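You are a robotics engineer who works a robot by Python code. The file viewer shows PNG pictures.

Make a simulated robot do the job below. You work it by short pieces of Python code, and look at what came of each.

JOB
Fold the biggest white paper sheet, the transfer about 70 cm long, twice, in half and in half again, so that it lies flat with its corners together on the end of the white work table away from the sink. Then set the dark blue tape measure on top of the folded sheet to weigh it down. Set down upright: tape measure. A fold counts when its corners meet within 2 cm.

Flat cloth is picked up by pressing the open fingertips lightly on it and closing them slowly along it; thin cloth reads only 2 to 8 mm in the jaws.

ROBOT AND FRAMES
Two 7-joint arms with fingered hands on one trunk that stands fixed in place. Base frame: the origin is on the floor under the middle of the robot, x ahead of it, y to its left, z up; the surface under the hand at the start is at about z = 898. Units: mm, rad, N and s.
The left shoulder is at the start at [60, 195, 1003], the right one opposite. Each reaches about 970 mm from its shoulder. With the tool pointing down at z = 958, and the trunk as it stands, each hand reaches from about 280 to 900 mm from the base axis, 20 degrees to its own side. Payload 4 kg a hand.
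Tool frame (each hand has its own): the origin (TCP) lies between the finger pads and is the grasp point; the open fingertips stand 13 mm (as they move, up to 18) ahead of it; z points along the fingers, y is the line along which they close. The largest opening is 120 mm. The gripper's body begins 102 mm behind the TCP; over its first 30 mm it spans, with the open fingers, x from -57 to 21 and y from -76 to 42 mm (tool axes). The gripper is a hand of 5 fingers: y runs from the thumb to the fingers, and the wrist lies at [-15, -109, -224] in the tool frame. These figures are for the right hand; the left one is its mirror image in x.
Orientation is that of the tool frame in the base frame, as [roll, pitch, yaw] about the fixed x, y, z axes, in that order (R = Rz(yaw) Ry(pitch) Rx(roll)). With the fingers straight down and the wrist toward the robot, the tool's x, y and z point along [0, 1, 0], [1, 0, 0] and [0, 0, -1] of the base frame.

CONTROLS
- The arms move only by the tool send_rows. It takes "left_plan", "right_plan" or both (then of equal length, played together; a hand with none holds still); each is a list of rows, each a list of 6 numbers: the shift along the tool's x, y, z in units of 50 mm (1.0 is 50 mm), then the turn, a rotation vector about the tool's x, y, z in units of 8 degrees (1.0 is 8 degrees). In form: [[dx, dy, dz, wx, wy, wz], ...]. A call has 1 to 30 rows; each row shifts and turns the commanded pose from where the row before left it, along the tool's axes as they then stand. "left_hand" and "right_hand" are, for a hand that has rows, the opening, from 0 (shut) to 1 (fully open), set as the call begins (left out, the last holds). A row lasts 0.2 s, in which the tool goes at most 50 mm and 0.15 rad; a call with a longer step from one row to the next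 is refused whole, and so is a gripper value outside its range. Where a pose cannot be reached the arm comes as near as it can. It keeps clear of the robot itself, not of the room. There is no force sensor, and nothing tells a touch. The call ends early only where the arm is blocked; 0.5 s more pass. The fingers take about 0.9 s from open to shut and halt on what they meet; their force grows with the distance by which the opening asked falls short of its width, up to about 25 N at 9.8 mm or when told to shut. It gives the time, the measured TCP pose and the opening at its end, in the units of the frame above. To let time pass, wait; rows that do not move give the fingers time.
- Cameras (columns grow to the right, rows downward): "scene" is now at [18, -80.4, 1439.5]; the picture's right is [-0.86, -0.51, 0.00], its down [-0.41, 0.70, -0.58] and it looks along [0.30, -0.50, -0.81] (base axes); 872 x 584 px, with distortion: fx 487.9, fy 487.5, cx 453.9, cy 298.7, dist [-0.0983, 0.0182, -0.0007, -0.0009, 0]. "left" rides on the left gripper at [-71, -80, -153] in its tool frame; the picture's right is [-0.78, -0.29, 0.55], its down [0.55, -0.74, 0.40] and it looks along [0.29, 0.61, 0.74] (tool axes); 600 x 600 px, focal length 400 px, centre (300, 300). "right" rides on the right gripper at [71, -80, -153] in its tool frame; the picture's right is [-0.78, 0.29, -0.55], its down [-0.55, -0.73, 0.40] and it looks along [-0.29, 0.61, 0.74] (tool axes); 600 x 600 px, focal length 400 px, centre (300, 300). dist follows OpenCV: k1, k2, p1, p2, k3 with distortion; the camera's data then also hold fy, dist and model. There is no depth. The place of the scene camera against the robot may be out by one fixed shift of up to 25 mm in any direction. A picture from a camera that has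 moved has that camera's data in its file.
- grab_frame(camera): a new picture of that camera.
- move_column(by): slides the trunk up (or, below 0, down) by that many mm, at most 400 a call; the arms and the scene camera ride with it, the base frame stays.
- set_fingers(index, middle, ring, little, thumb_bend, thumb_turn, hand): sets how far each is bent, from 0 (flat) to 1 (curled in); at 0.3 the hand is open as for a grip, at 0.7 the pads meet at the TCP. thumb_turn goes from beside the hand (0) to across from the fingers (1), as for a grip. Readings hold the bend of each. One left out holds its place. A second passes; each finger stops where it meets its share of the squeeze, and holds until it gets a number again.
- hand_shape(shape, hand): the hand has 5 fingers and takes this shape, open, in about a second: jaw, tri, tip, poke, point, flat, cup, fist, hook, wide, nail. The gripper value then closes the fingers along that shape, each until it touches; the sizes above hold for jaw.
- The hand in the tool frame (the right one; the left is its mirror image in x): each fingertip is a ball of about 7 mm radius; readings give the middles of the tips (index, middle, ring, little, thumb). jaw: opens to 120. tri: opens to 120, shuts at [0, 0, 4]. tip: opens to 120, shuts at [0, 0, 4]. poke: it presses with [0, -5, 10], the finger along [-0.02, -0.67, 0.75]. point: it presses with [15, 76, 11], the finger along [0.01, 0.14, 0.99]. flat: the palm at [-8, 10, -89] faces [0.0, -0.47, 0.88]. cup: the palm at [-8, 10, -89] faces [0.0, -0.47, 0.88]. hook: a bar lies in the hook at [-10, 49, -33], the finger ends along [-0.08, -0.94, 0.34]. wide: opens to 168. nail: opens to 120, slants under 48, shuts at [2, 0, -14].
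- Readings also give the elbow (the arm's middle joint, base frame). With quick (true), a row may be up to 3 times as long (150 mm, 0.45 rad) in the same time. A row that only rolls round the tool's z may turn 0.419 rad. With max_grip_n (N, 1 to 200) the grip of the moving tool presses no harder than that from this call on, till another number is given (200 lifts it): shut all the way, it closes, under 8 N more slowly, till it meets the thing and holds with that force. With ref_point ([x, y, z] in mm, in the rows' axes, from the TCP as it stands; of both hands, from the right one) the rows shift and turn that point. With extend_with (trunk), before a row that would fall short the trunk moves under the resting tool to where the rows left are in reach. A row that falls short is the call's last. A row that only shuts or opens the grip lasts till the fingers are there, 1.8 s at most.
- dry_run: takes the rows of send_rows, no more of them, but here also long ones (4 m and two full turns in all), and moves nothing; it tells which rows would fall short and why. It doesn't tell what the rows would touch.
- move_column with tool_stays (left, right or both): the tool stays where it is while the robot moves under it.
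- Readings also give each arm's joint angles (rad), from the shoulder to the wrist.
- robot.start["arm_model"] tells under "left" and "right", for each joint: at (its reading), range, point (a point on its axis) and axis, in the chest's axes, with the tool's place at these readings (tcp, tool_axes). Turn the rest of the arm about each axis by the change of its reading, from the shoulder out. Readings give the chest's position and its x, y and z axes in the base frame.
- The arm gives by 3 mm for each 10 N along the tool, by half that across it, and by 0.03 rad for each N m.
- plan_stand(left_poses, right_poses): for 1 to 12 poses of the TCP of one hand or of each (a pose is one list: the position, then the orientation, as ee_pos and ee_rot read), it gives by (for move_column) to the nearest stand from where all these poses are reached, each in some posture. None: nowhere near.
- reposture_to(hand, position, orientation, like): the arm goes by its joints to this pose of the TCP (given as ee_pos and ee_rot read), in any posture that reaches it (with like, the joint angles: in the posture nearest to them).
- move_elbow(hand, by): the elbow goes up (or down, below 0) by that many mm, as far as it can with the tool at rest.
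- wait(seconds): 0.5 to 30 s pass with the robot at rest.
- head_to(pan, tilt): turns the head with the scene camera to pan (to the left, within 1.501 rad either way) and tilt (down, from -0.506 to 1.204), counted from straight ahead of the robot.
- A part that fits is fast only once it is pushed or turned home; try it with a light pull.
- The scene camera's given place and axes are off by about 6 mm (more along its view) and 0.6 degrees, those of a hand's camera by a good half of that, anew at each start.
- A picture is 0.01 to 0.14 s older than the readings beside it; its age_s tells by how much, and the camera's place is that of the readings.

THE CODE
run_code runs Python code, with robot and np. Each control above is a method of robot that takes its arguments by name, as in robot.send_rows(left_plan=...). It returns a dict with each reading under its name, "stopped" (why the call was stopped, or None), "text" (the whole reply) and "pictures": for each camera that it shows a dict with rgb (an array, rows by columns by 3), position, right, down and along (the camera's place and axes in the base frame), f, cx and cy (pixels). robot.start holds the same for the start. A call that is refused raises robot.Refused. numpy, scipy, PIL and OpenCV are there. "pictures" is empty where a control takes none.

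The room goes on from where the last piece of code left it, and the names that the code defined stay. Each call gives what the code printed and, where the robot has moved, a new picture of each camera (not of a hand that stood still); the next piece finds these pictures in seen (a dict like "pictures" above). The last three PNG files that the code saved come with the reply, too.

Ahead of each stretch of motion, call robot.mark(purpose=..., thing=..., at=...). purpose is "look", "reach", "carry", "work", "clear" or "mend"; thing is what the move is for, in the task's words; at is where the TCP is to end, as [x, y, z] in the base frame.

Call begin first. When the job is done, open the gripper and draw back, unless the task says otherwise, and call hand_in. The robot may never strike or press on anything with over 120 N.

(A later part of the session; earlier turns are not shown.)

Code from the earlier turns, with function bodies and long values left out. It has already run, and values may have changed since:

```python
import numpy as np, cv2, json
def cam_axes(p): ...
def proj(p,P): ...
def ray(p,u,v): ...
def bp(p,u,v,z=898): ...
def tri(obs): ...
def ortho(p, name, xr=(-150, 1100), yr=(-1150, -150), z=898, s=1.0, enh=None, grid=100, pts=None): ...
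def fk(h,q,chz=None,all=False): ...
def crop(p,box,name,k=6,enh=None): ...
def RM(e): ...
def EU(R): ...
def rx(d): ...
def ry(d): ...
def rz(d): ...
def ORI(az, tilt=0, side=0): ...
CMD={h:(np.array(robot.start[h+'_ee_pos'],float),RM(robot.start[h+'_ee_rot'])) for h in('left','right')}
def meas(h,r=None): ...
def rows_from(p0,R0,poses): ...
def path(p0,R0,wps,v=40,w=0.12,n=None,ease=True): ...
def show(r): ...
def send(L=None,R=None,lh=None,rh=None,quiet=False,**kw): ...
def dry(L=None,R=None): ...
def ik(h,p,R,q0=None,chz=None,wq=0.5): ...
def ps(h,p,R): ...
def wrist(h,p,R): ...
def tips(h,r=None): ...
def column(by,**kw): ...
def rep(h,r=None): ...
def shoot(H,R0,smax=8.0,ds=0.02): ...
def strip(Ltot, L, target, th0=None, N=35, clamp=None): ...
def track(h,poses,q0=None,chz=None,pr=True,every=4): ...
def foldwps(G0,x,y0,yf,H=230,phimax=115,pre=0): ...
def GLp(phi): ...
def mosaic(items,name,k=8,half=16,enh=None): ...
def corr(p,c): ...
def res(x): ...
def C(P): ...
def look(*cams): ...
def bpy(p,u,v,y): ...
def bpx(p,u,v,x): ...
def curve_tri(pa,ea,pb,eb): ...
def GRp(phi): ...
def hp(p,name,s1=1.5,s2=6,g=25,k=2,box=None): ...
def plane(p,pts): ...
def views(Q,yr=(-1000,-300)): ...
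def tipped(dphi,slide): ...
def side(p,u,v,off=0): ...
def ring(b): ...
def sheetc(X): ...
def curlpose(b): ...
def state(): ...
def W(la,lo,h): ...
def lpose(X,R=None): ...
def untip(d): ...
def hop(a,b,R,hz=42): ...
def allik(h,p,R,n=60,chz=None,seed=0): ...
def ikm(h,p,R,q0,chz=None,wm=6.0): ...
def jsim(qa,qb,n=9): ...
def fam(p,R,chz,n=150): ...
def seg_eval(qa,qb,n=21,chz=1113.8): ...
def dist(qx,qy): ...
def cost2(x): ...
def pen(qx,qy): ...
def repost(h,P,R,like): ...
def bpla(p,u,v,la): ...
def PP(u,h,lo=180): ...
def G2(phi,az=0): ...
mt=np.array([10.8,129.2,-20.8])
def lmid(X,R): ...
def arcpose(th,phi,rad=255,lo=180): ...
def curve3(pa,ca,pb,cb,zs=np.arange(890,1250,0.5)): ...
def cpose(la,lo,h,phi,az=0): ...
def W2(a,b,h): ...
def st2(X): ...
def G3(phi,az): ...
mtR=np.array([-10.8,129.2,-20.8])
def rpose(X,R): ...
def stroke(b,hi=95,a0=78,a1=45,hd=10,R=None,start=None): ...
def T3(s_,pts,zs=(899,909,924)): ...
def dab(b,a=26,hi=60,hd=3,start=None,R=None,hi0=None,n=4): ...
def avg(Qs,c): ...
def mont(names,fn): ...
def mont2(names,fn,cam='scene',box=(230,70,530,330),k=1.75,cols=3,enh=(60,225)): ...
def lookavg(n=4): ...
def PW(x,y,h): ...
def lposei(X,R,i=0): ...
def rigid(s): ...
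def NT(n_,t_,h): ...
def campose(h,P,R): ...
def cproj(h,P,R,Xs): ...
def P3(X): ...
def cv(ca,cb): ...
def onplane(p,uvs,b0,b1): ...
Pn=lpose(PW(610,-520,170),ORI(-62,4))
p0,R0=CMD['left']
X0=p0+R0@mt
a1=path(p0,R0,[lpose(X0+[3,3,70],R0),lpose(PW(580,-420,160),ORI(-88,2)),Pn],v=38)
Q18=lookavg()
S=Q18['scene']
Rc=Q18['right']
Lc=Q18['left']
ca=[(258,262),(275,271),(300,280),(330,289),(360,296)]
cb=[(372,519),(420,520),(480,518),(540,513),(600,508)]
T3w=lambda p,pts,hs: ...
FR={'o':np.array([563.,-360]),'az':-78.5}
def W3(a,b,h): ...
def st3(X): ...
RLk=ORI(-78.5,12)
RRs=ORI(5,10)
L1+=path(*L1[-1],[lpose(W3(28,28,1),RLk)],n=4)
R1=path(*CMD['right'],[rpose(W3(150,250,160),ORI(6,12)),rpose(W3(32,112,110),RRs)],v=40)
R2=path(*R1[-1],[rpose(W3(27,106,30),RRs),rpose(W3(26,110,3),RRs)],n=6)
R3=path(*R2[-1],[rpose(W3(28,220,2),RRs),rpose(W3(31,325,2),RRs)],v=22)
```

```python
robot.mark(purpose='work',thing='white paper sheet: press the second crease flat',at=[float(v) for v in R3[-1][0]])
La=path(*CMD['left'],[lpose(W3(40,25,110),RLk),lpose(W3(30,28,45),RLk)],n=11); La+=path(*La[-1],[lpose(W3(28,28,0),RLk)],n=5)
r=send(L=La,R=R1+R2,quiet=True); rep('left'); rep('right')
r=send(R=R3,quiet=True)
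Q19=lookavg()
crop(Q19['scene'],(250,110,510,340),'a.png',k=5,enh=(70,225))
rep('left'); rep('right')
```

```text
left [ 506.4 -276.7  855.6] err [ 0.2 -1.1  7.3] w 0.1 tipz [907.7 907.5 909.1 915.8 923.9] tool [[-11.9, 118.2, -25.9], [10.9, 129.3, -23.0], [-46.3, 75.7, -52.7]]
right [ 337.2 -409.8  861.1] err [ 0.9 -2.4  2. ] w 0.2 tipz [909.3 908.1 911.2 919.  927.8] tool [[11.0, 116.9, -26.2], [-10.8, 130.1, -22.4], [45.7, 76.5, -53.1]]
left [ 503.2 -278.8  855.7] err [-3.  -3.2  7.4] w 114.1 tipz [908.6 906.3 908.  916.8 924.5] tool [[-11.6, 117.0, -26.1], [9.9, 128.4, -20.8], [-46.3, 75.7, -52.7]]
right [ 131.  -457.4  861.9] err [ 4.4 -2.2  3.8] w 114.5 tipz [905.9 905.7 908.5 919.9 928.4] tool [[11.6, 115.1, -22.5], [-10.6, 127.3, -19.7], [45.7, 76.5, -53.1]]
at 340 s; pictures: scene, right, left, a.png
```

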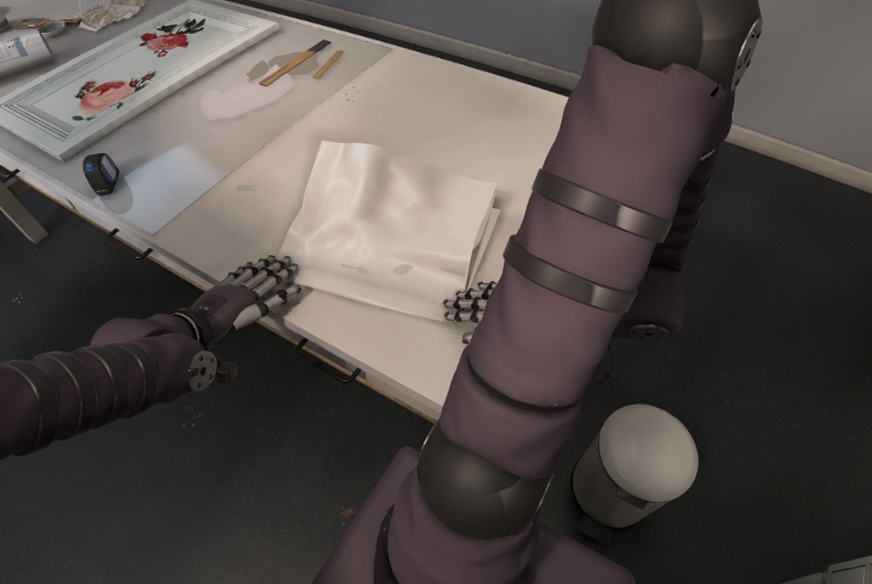

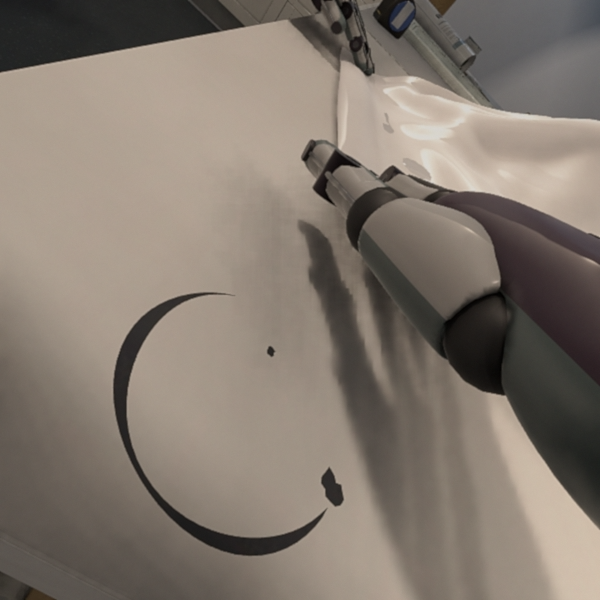

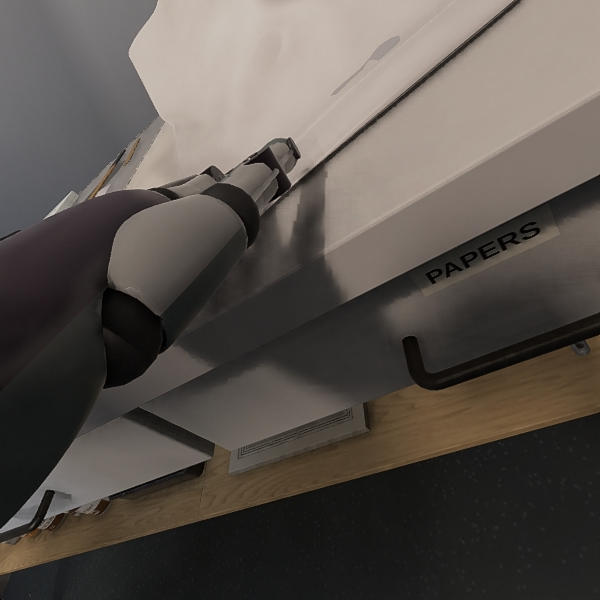

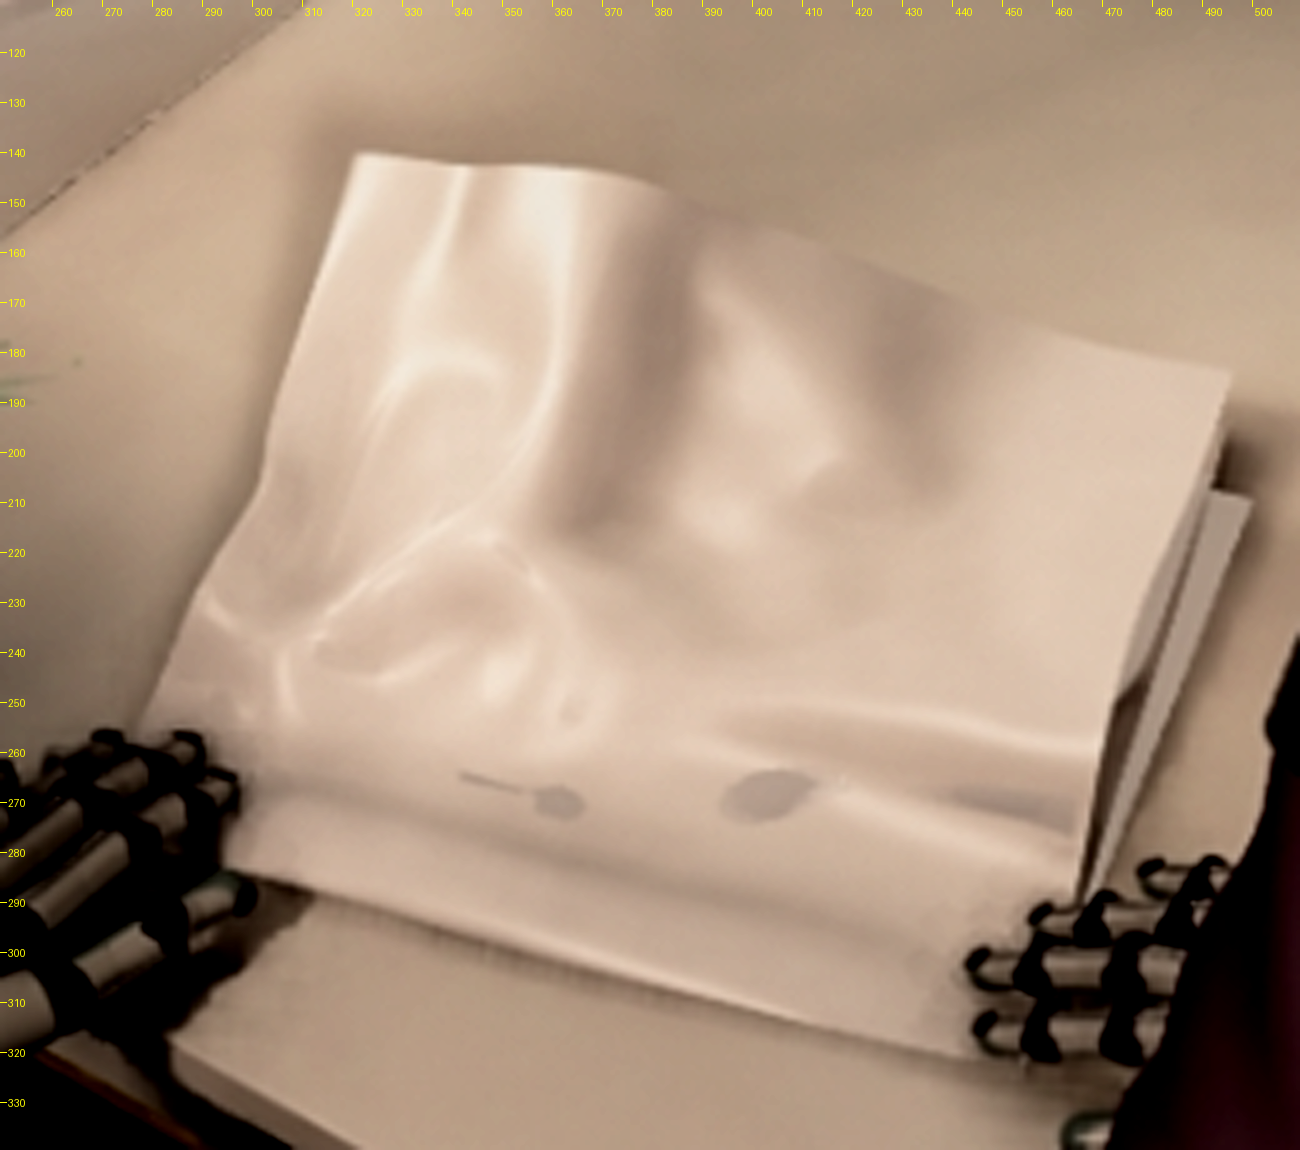

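```python
def lmove(a,b,hi,hd=0,R=None,n=5,start=None):
    R=RLk if R is None else R
    p0,R0=start or CMD['left']; t0=st3(p0+R0@mt+[0,0,3.5])
    up=path(p0,R0,[lpose(W3(t0[0]-2,t0[1],t0[2]+0.6*hi),R0),lpose(W3(a-6,b,hi),R)],v=38)
    return up+path(*up[-1],[lpose(W3(a-2,b,24),R),lpose(W3(a,b,hd),R)],n=n)
def rswipe(a0,b0,a1,b1,hi,hd=2,R=None,start=None):
    R=RRs if R is None else R
    p0,R0=start or CMD['right']; t0=st3(p0+R0@mtR)
    up=path(p0,R0,[rpose(W3(t0[0],t0[1]+4,t0[2]+0.6*hi),R0),rpose(W3((t0[0]+a0)/2,(t0[1]*.6+b0*.4),hi+10),R),rpose(W3(a0,b0+4,hi-10),R)],v=42)
    dn=path(*up[-1],[rpose(W3(a0,b0,28),R),rpose(W3(a0,b0+4,hd+1),R)],n=5)
    sw=path(*dn[-1],[rpose(W3(a1,b1,hd),R)],v=22)
    return up+dn,sw
La=lmove(112,30,80)
Ra,Rs_=rswipe(104,112,108,322,105)
robot.mark(purpose='work',thing='white paper sheet: smooth the folded sheet flat',at=[float(v) for v in Rs_[-1][0]])
r=send(L=La,quiet=True); rep('left')
r=send(R=Ra+Rs_,quiet=True)
Q20=lookavg()
crop(Q20['scene'],(250,110,510,340),'a.png',k=5,enh=(70,225))
rep('left'); rep('right')
```

```text
left [ 520.7 -360.6  855.4] err [-0.3 -2.3  7.1] w 0.0 tipz [910.2 909.7 908.1 916.6 924.3] tool [[-12.0, 117.9, -27.6], [9.9, 131.9, -23.5], [-46.3, 75.7, -52.7]]
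left [ 519.5 -360.2  854.8] err [-1.5 -1.9  6.5] w 0.0 tipz [907.8 904.9 907.7 916.2 923.8] tool [[-12.1, 116.8, -25.8], [10.4, 127.8, -19.9], [-46.3, 75.7, -52.7]]
right [ 147.4 -530.9  860.8] err [ 2.5 -0.9  2.7] w 0.2 tipz [905.9 906.3 907.5 918.7 927.2] tool [[11.7, 115.8, -23.7], [-10.0, 129.3, -21.3], [45.7, 76.5, -53.1]]
at 349 s; pictures: scene, right, left, a.png
```

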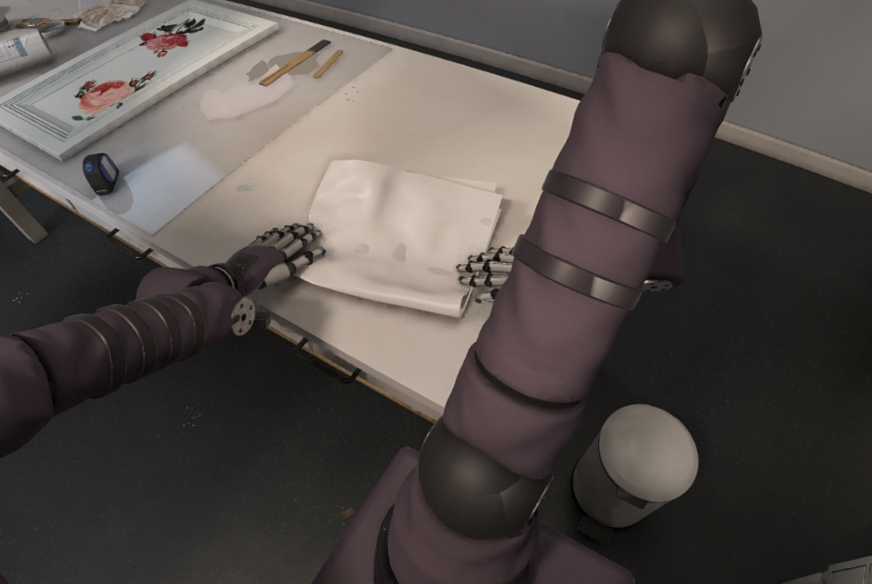

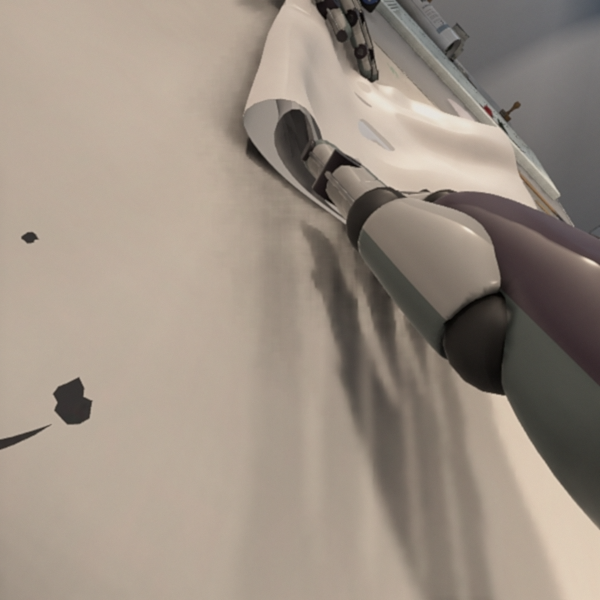

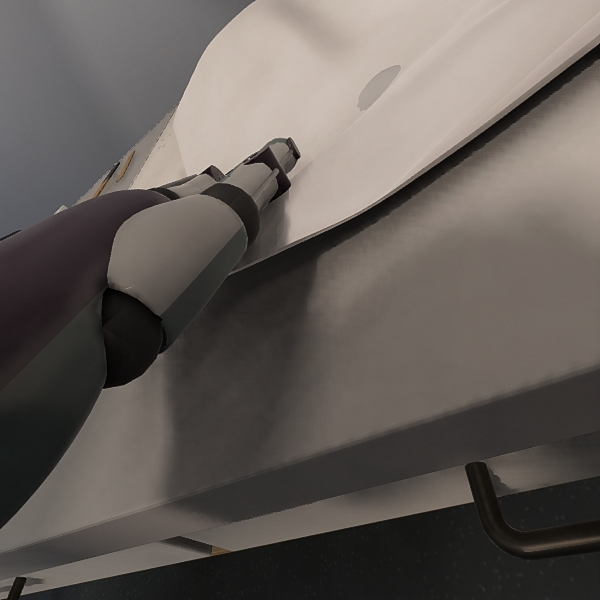

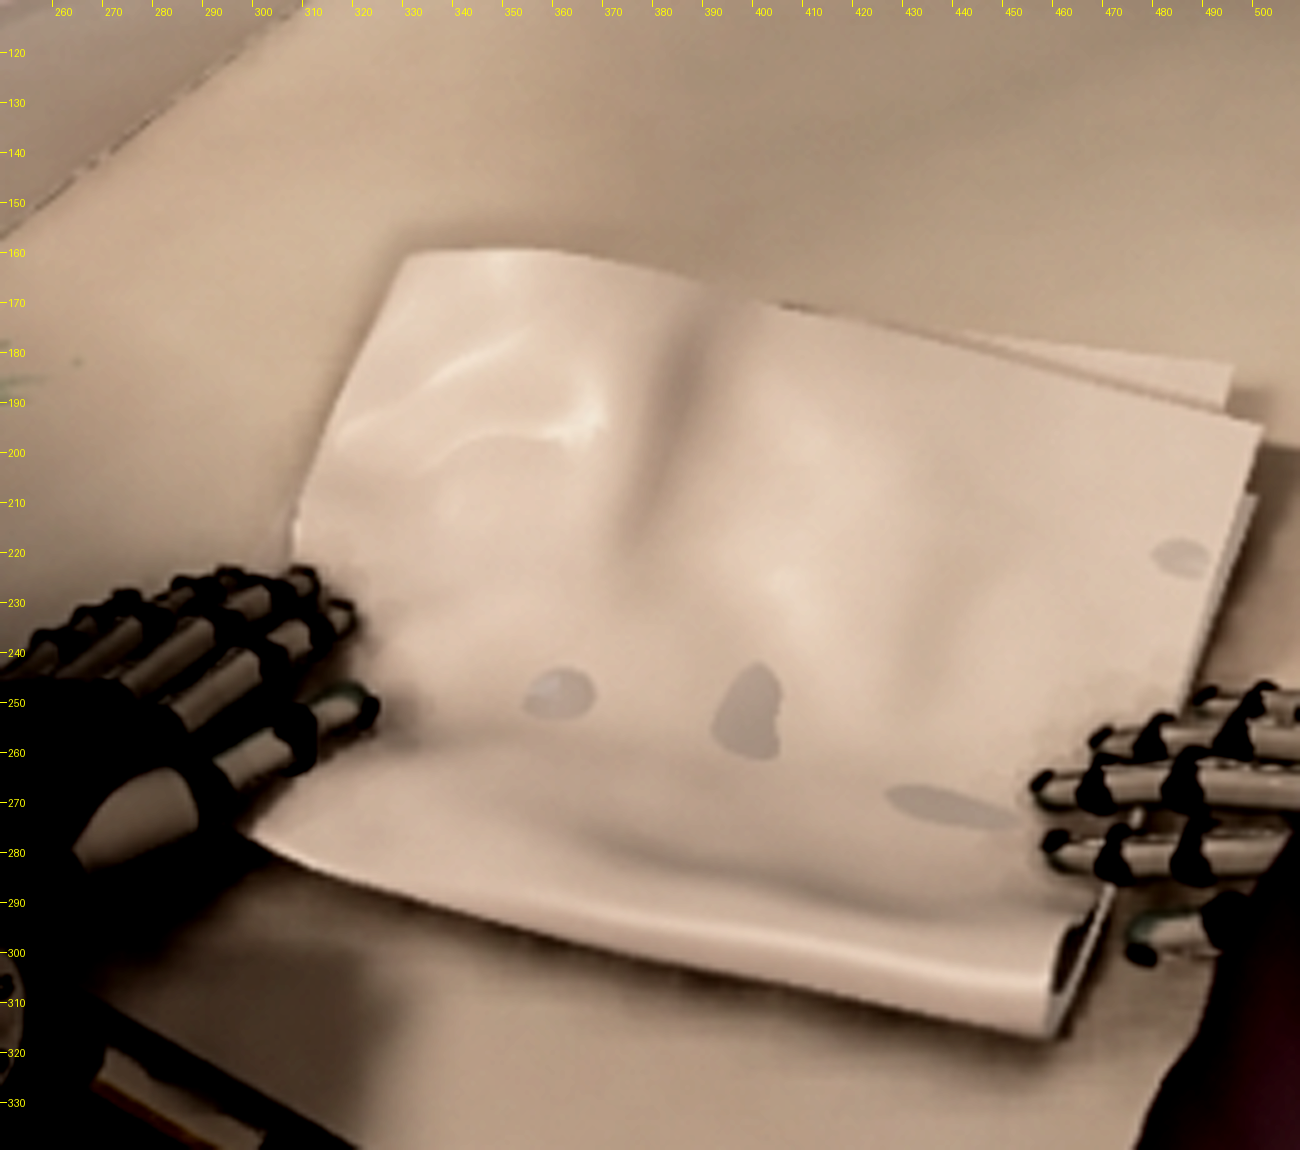

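```python
crop(Q20['right'],(230,80,370,240),'a.png',k=8,enh=(30,215))
crop(Q20['scene'],(440,170,520,330),'b.png',k=8,enh=(60,215))
S=Q20['scene']; Rc=Q20['right']
for nm,a,b in [('F tip',(459.5,316),(244,118)),('top',(463,297),(275,99))]:
    X=tri([(S,*a),(Rc,*b)]); print(nm,st3(X[0]),np.round(X[1],1).tolist())
def onb(p,uvs,b):
    out=[]
    for u,v in uvs:
        d=ray(p,u,v); o=np.array(p['position']); s=(b-st3(o)[1])/((st3(o+d*1000)[1]-st3(o)[1])/1000); out.append(st3(o+s*d)[[0,2]].tolist())
    return out
print(onb(Rc,[(345,222),(300,190),(270,163),(250,137),(244,118),(250,105),(275,99),(300,105),(315,120),(325,140)],340))
print(onb(Rc,[(310,188),(285,165),(275,140),(278,120),(292,109),(305,118)],335))
```

```text
F tip [  9.1 350.8  13.5] [[-0.1, 1.1], [3.8, -0.1]]
top [ 21.7 350.9  34.4] [[-0.8, 6.0], [20.7, -0.2]]
[[86.3, -5.7], [53.3, -6.0], [31.4, -3.6], [15.5, 1.5], [8.1, 7.6], [7.3, 14.8], [15.3, 24.7], [26.3, 30.0], [36.2, 29.0], [46.3, 24.5]]
[[58.3, -3.9], [39.2, -1.8], [27.1, 6.2], [22.5, 15.6], [24.9, 24.4], [32.6, 25.0]]
at 349 s; pictures: a.png, b.png
```

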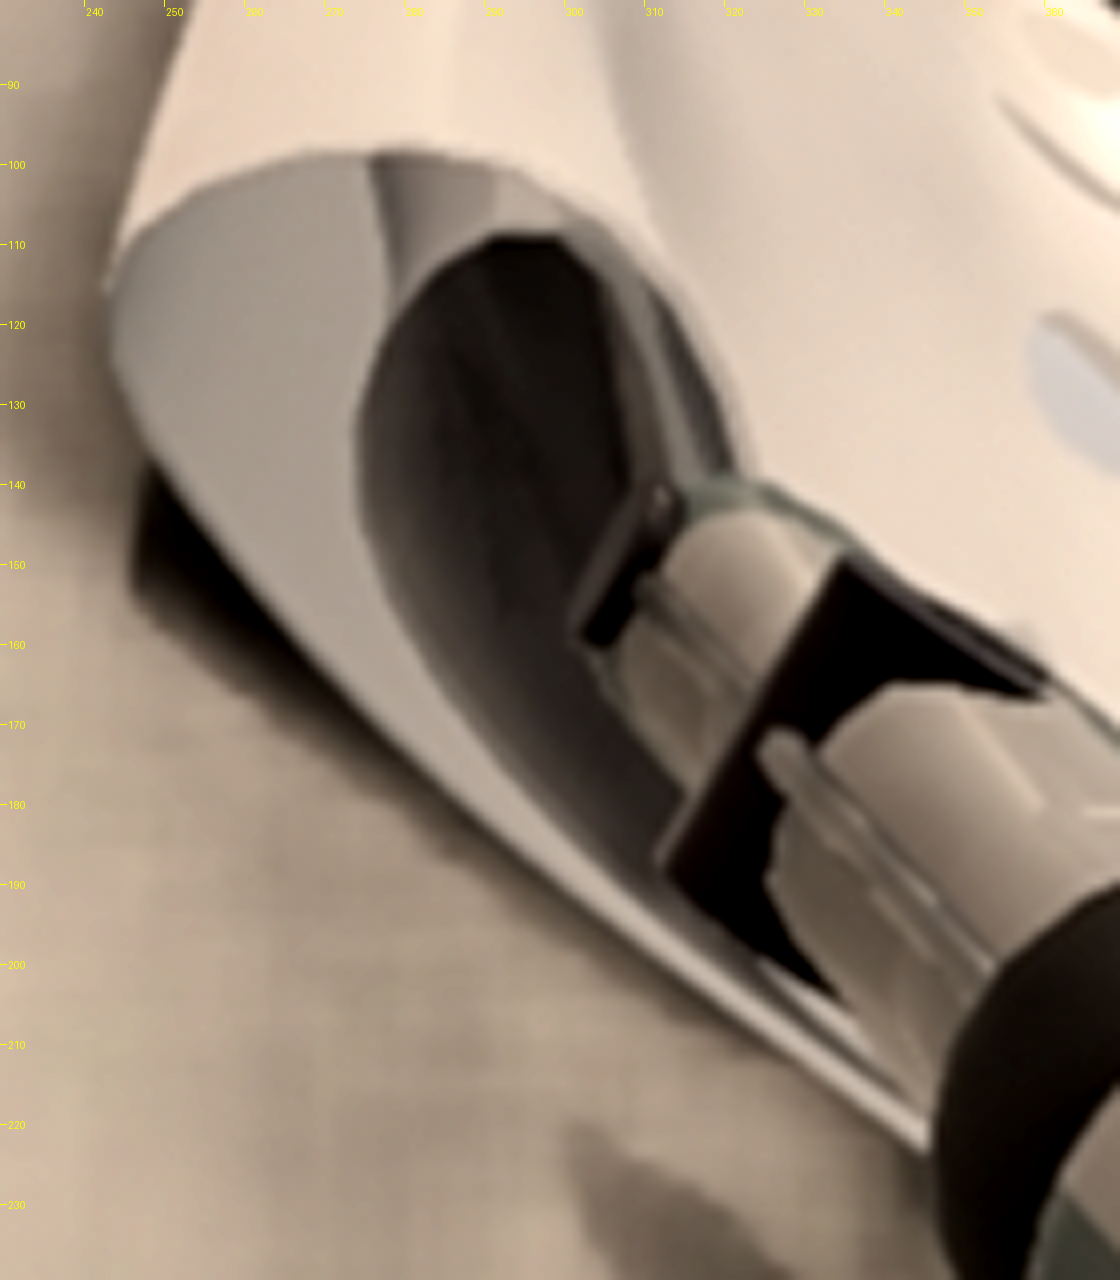

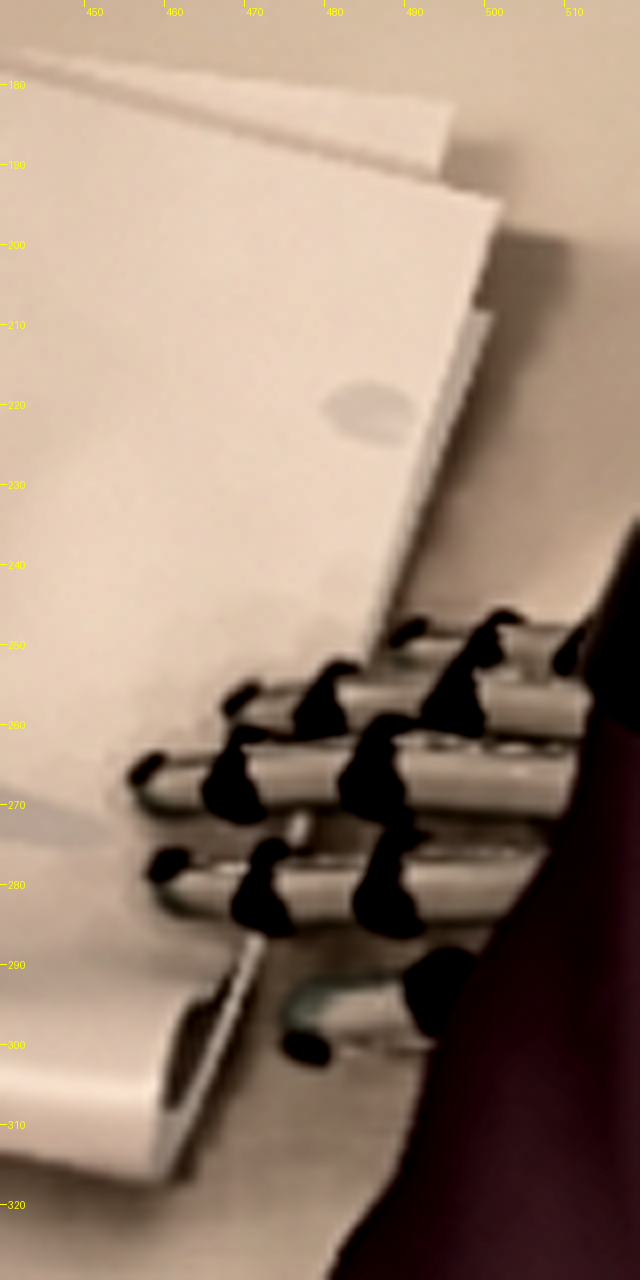

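```python
RLm=ORI(-70,12)
La=lmove(226,36,100,R=RLm)
Ra,Rs_=rswipe(226,120,232,312,105,hd=3)
print(dry(L=La))
robot.mark(purpose='work',thing='white paper sheet: smooth the folded sheet flat',at=[float(v) for v in Rs_[-1][0]])
r=send(L=La,quiet=True); rep('left')
r=send(R=Ra+Rs_,quiet=True)
Q21=lookavg()
crop(Q21['scene'],(250,110,510,340),'a.png',k=5,enh=(70,225))
crop(Q21['right'],(0,0,450,360),'b.png',k=3,enh=(30,225))
rep('left'); rep('right')
```

```text
every row is in reach
left fingertips at the last pose, as now bent (base frame): [[546.0, -584.0, 901.0], [571.0, -587.0, 897.0], [589.0, -570.0, 900.0], [601.0, -537.0, 910.0], [499.0, -552.0, 919.0]]
left [ 521.6 -477.4  855.1] err [0.7 0.2 6.8] w 0.0 tipz [908.  905.9 906.2 914.8 923.7] tool [[-12.7, 118.0, -26.8], [11.3, 129.3, -22.1], [-46.3, 75.7, -52.7]]
left [ 521.6 -478.8  856.3] err [ 0.7 -1.2  8. ] w 114.5 tipz [909.3 904.3 908.8 917.3 925.2] tool [[-12.3, 115.6, -26.4], [10.2, 126.9, -18.4], [-46.3, 75.7, -52.7]]
right [ 181.1 -651.8  860. ] err [ 1.7 -2.2  0.9] w 0.2 tipz [907.5 905.4 907.1 917.7 926.4] tool [[11.4, 116.9, -26.0], [-11.0, 129.2, -21.4], [45.7, 76.5, -53.1]]
at 358 s; pictures: scene, right, left, a.png, b.png
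```

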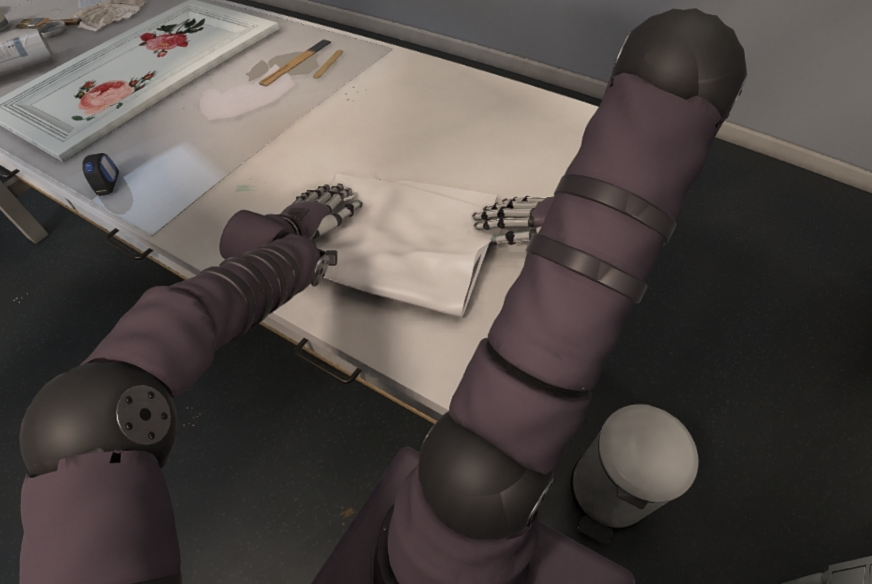

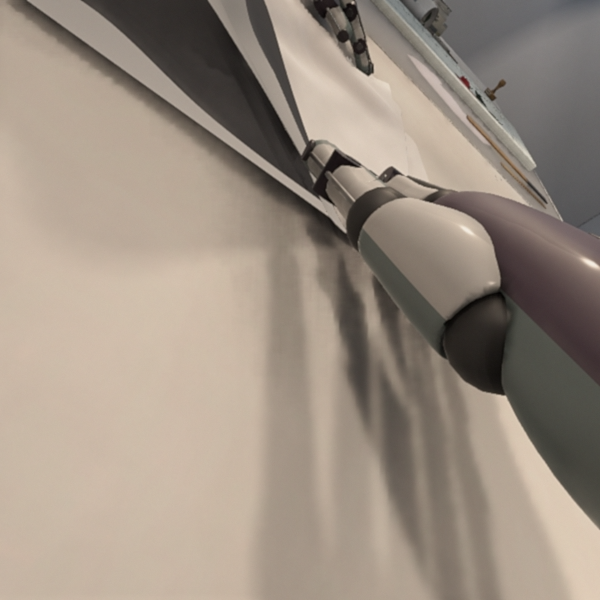

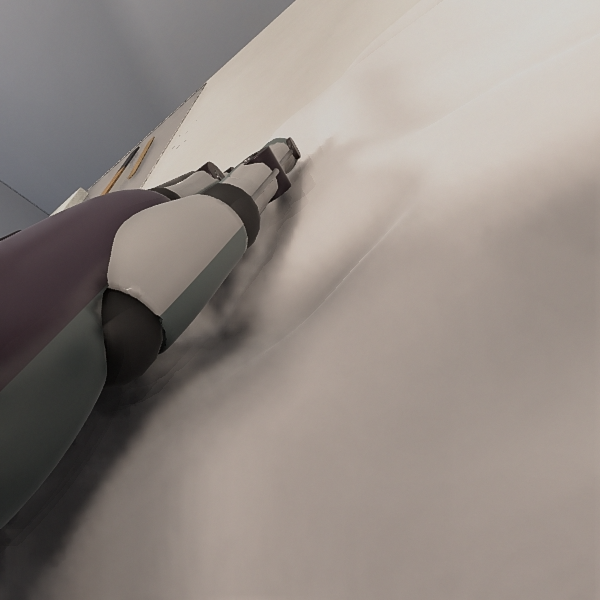

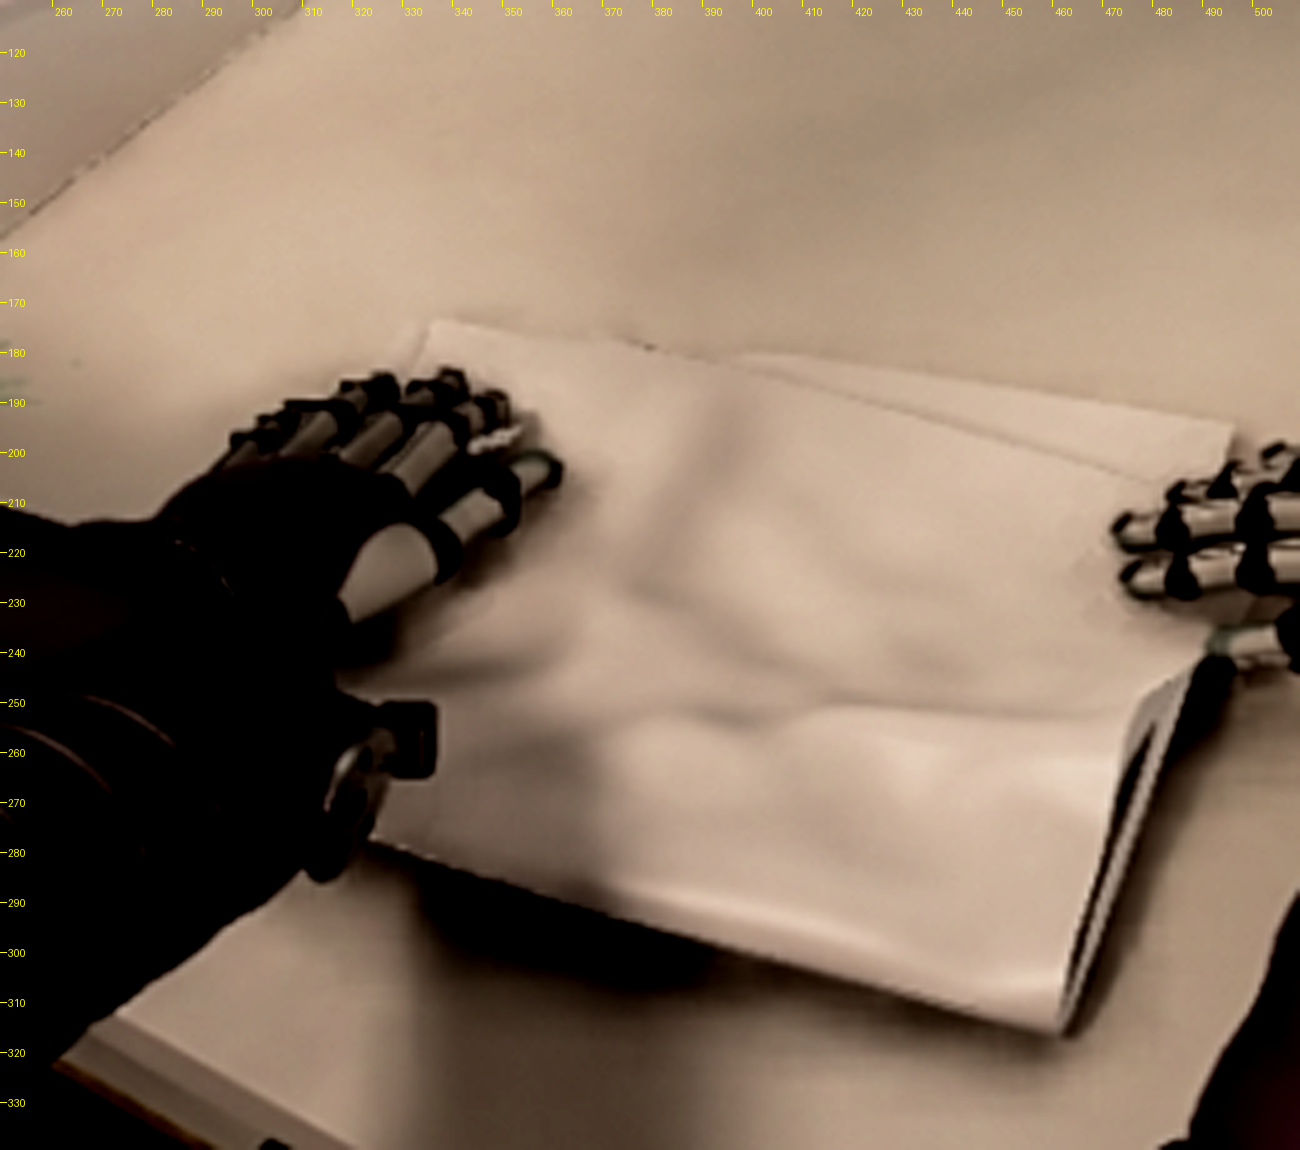

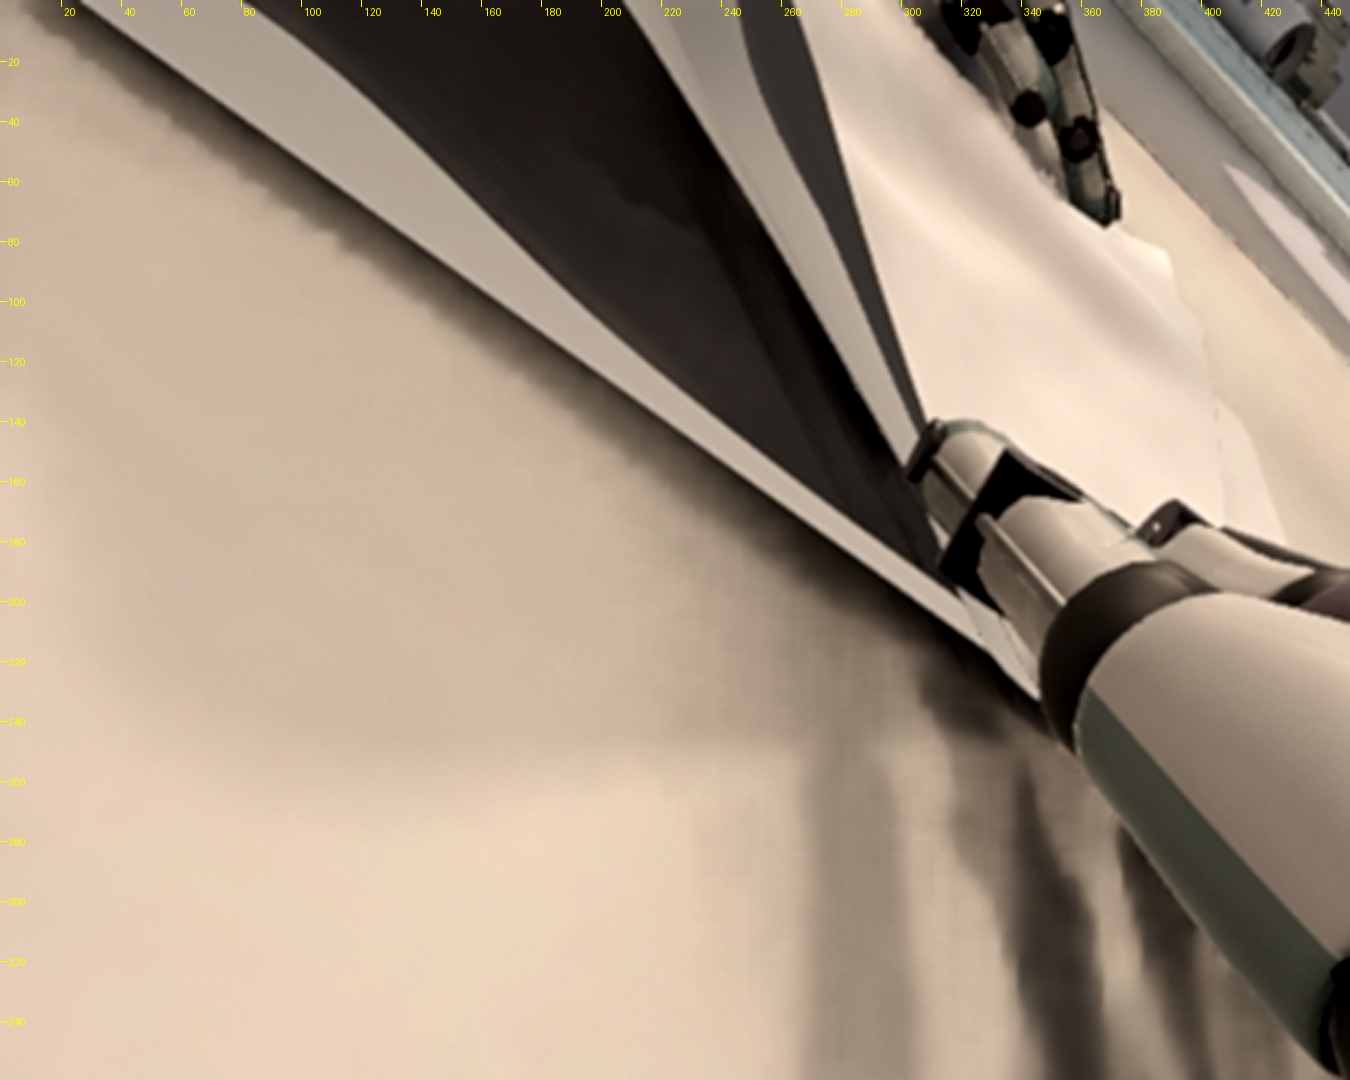

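```python
RLx=ORI(-98,0)
p0,R0=CMD['left']; X0=st3(p0+R0@mt)
La=path(p0,R0,[lpose(W3(224,36,75),R0),lpose(W3(90,120,135),ORI(-84,4)),lpose(W3(-30,285,75),RLx)],v=42)
RRw=ORI(8,14)
p0,R0=CMD['right']
Ra=path(p0,R0,[rpose(W3(236,316,60),R0),rpose(W3(315,385,110),RRw)],n=len(La))
robot.mark(purpose='reach',thing='white paper sheet: far end of the second crease and the protruding inner corner',at=[float(v) for v in La[-1][0]])
print(len(La),dry(L=La+[lpose(W3(2,295,10),RLx)],R=Ra+[Ra[-1]]))
r=send(L=La,R=Ra,quiet=True)
Q22=lookavg()
crop(Q22['scene'],(270,110,530,340),'a.png',k=5,enh=(70,225))
crop(Q22['right'],(0,0,400,360),'b.png',k=3,enh=(30,225))
crop(Q22['left'],(150,0,600,450),'c.png',k=2,enh=(40,225))
rep('left'); rep('right')
```

```text
12 every row is in reach
left fingertips at the last pose, as now bent (base frame): [[253.0, -404.0, 914.0], [274.0, -420.0, 907.0], [297.0, -414.0, 913.0], [323.0, -392.0, 928.0], [225.0, -360.0, 941.0]]
right fingertips at the last pose, as now bent (base frame): [[233.0, -725.0, 1012.0], [249.0, -746.0, 1010.0], [241.0, -769.0, 1012.0], [217.0, -797.0, 1020.0], [182.0, -698.0, 1028.0]]
left [ 284.4 -257.3  952. ] err [-0.6  0.7  2.3] w 114.5 tipz [ 977.8  971.9  976.8  991.5 1004.4] tool [[-12.2, 117.4, -26.1], [11.6, 128.1, -20.2], [-46.3, 75.7, -52.7]]
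right [ 127.8 -750.6  957.2] err [-0.1  0.9 -0.4] w 0.2 tipz [1010.8 1006.6 1010.2 1019.1 1027.3] tool [[11.4, 116.9, -26.0], [-11.4, 127.7, -19.1], [45.7, 76.5, -53.1]]
at 361 s; pictures: scene, right, left, a.png, b.png, c.png
```

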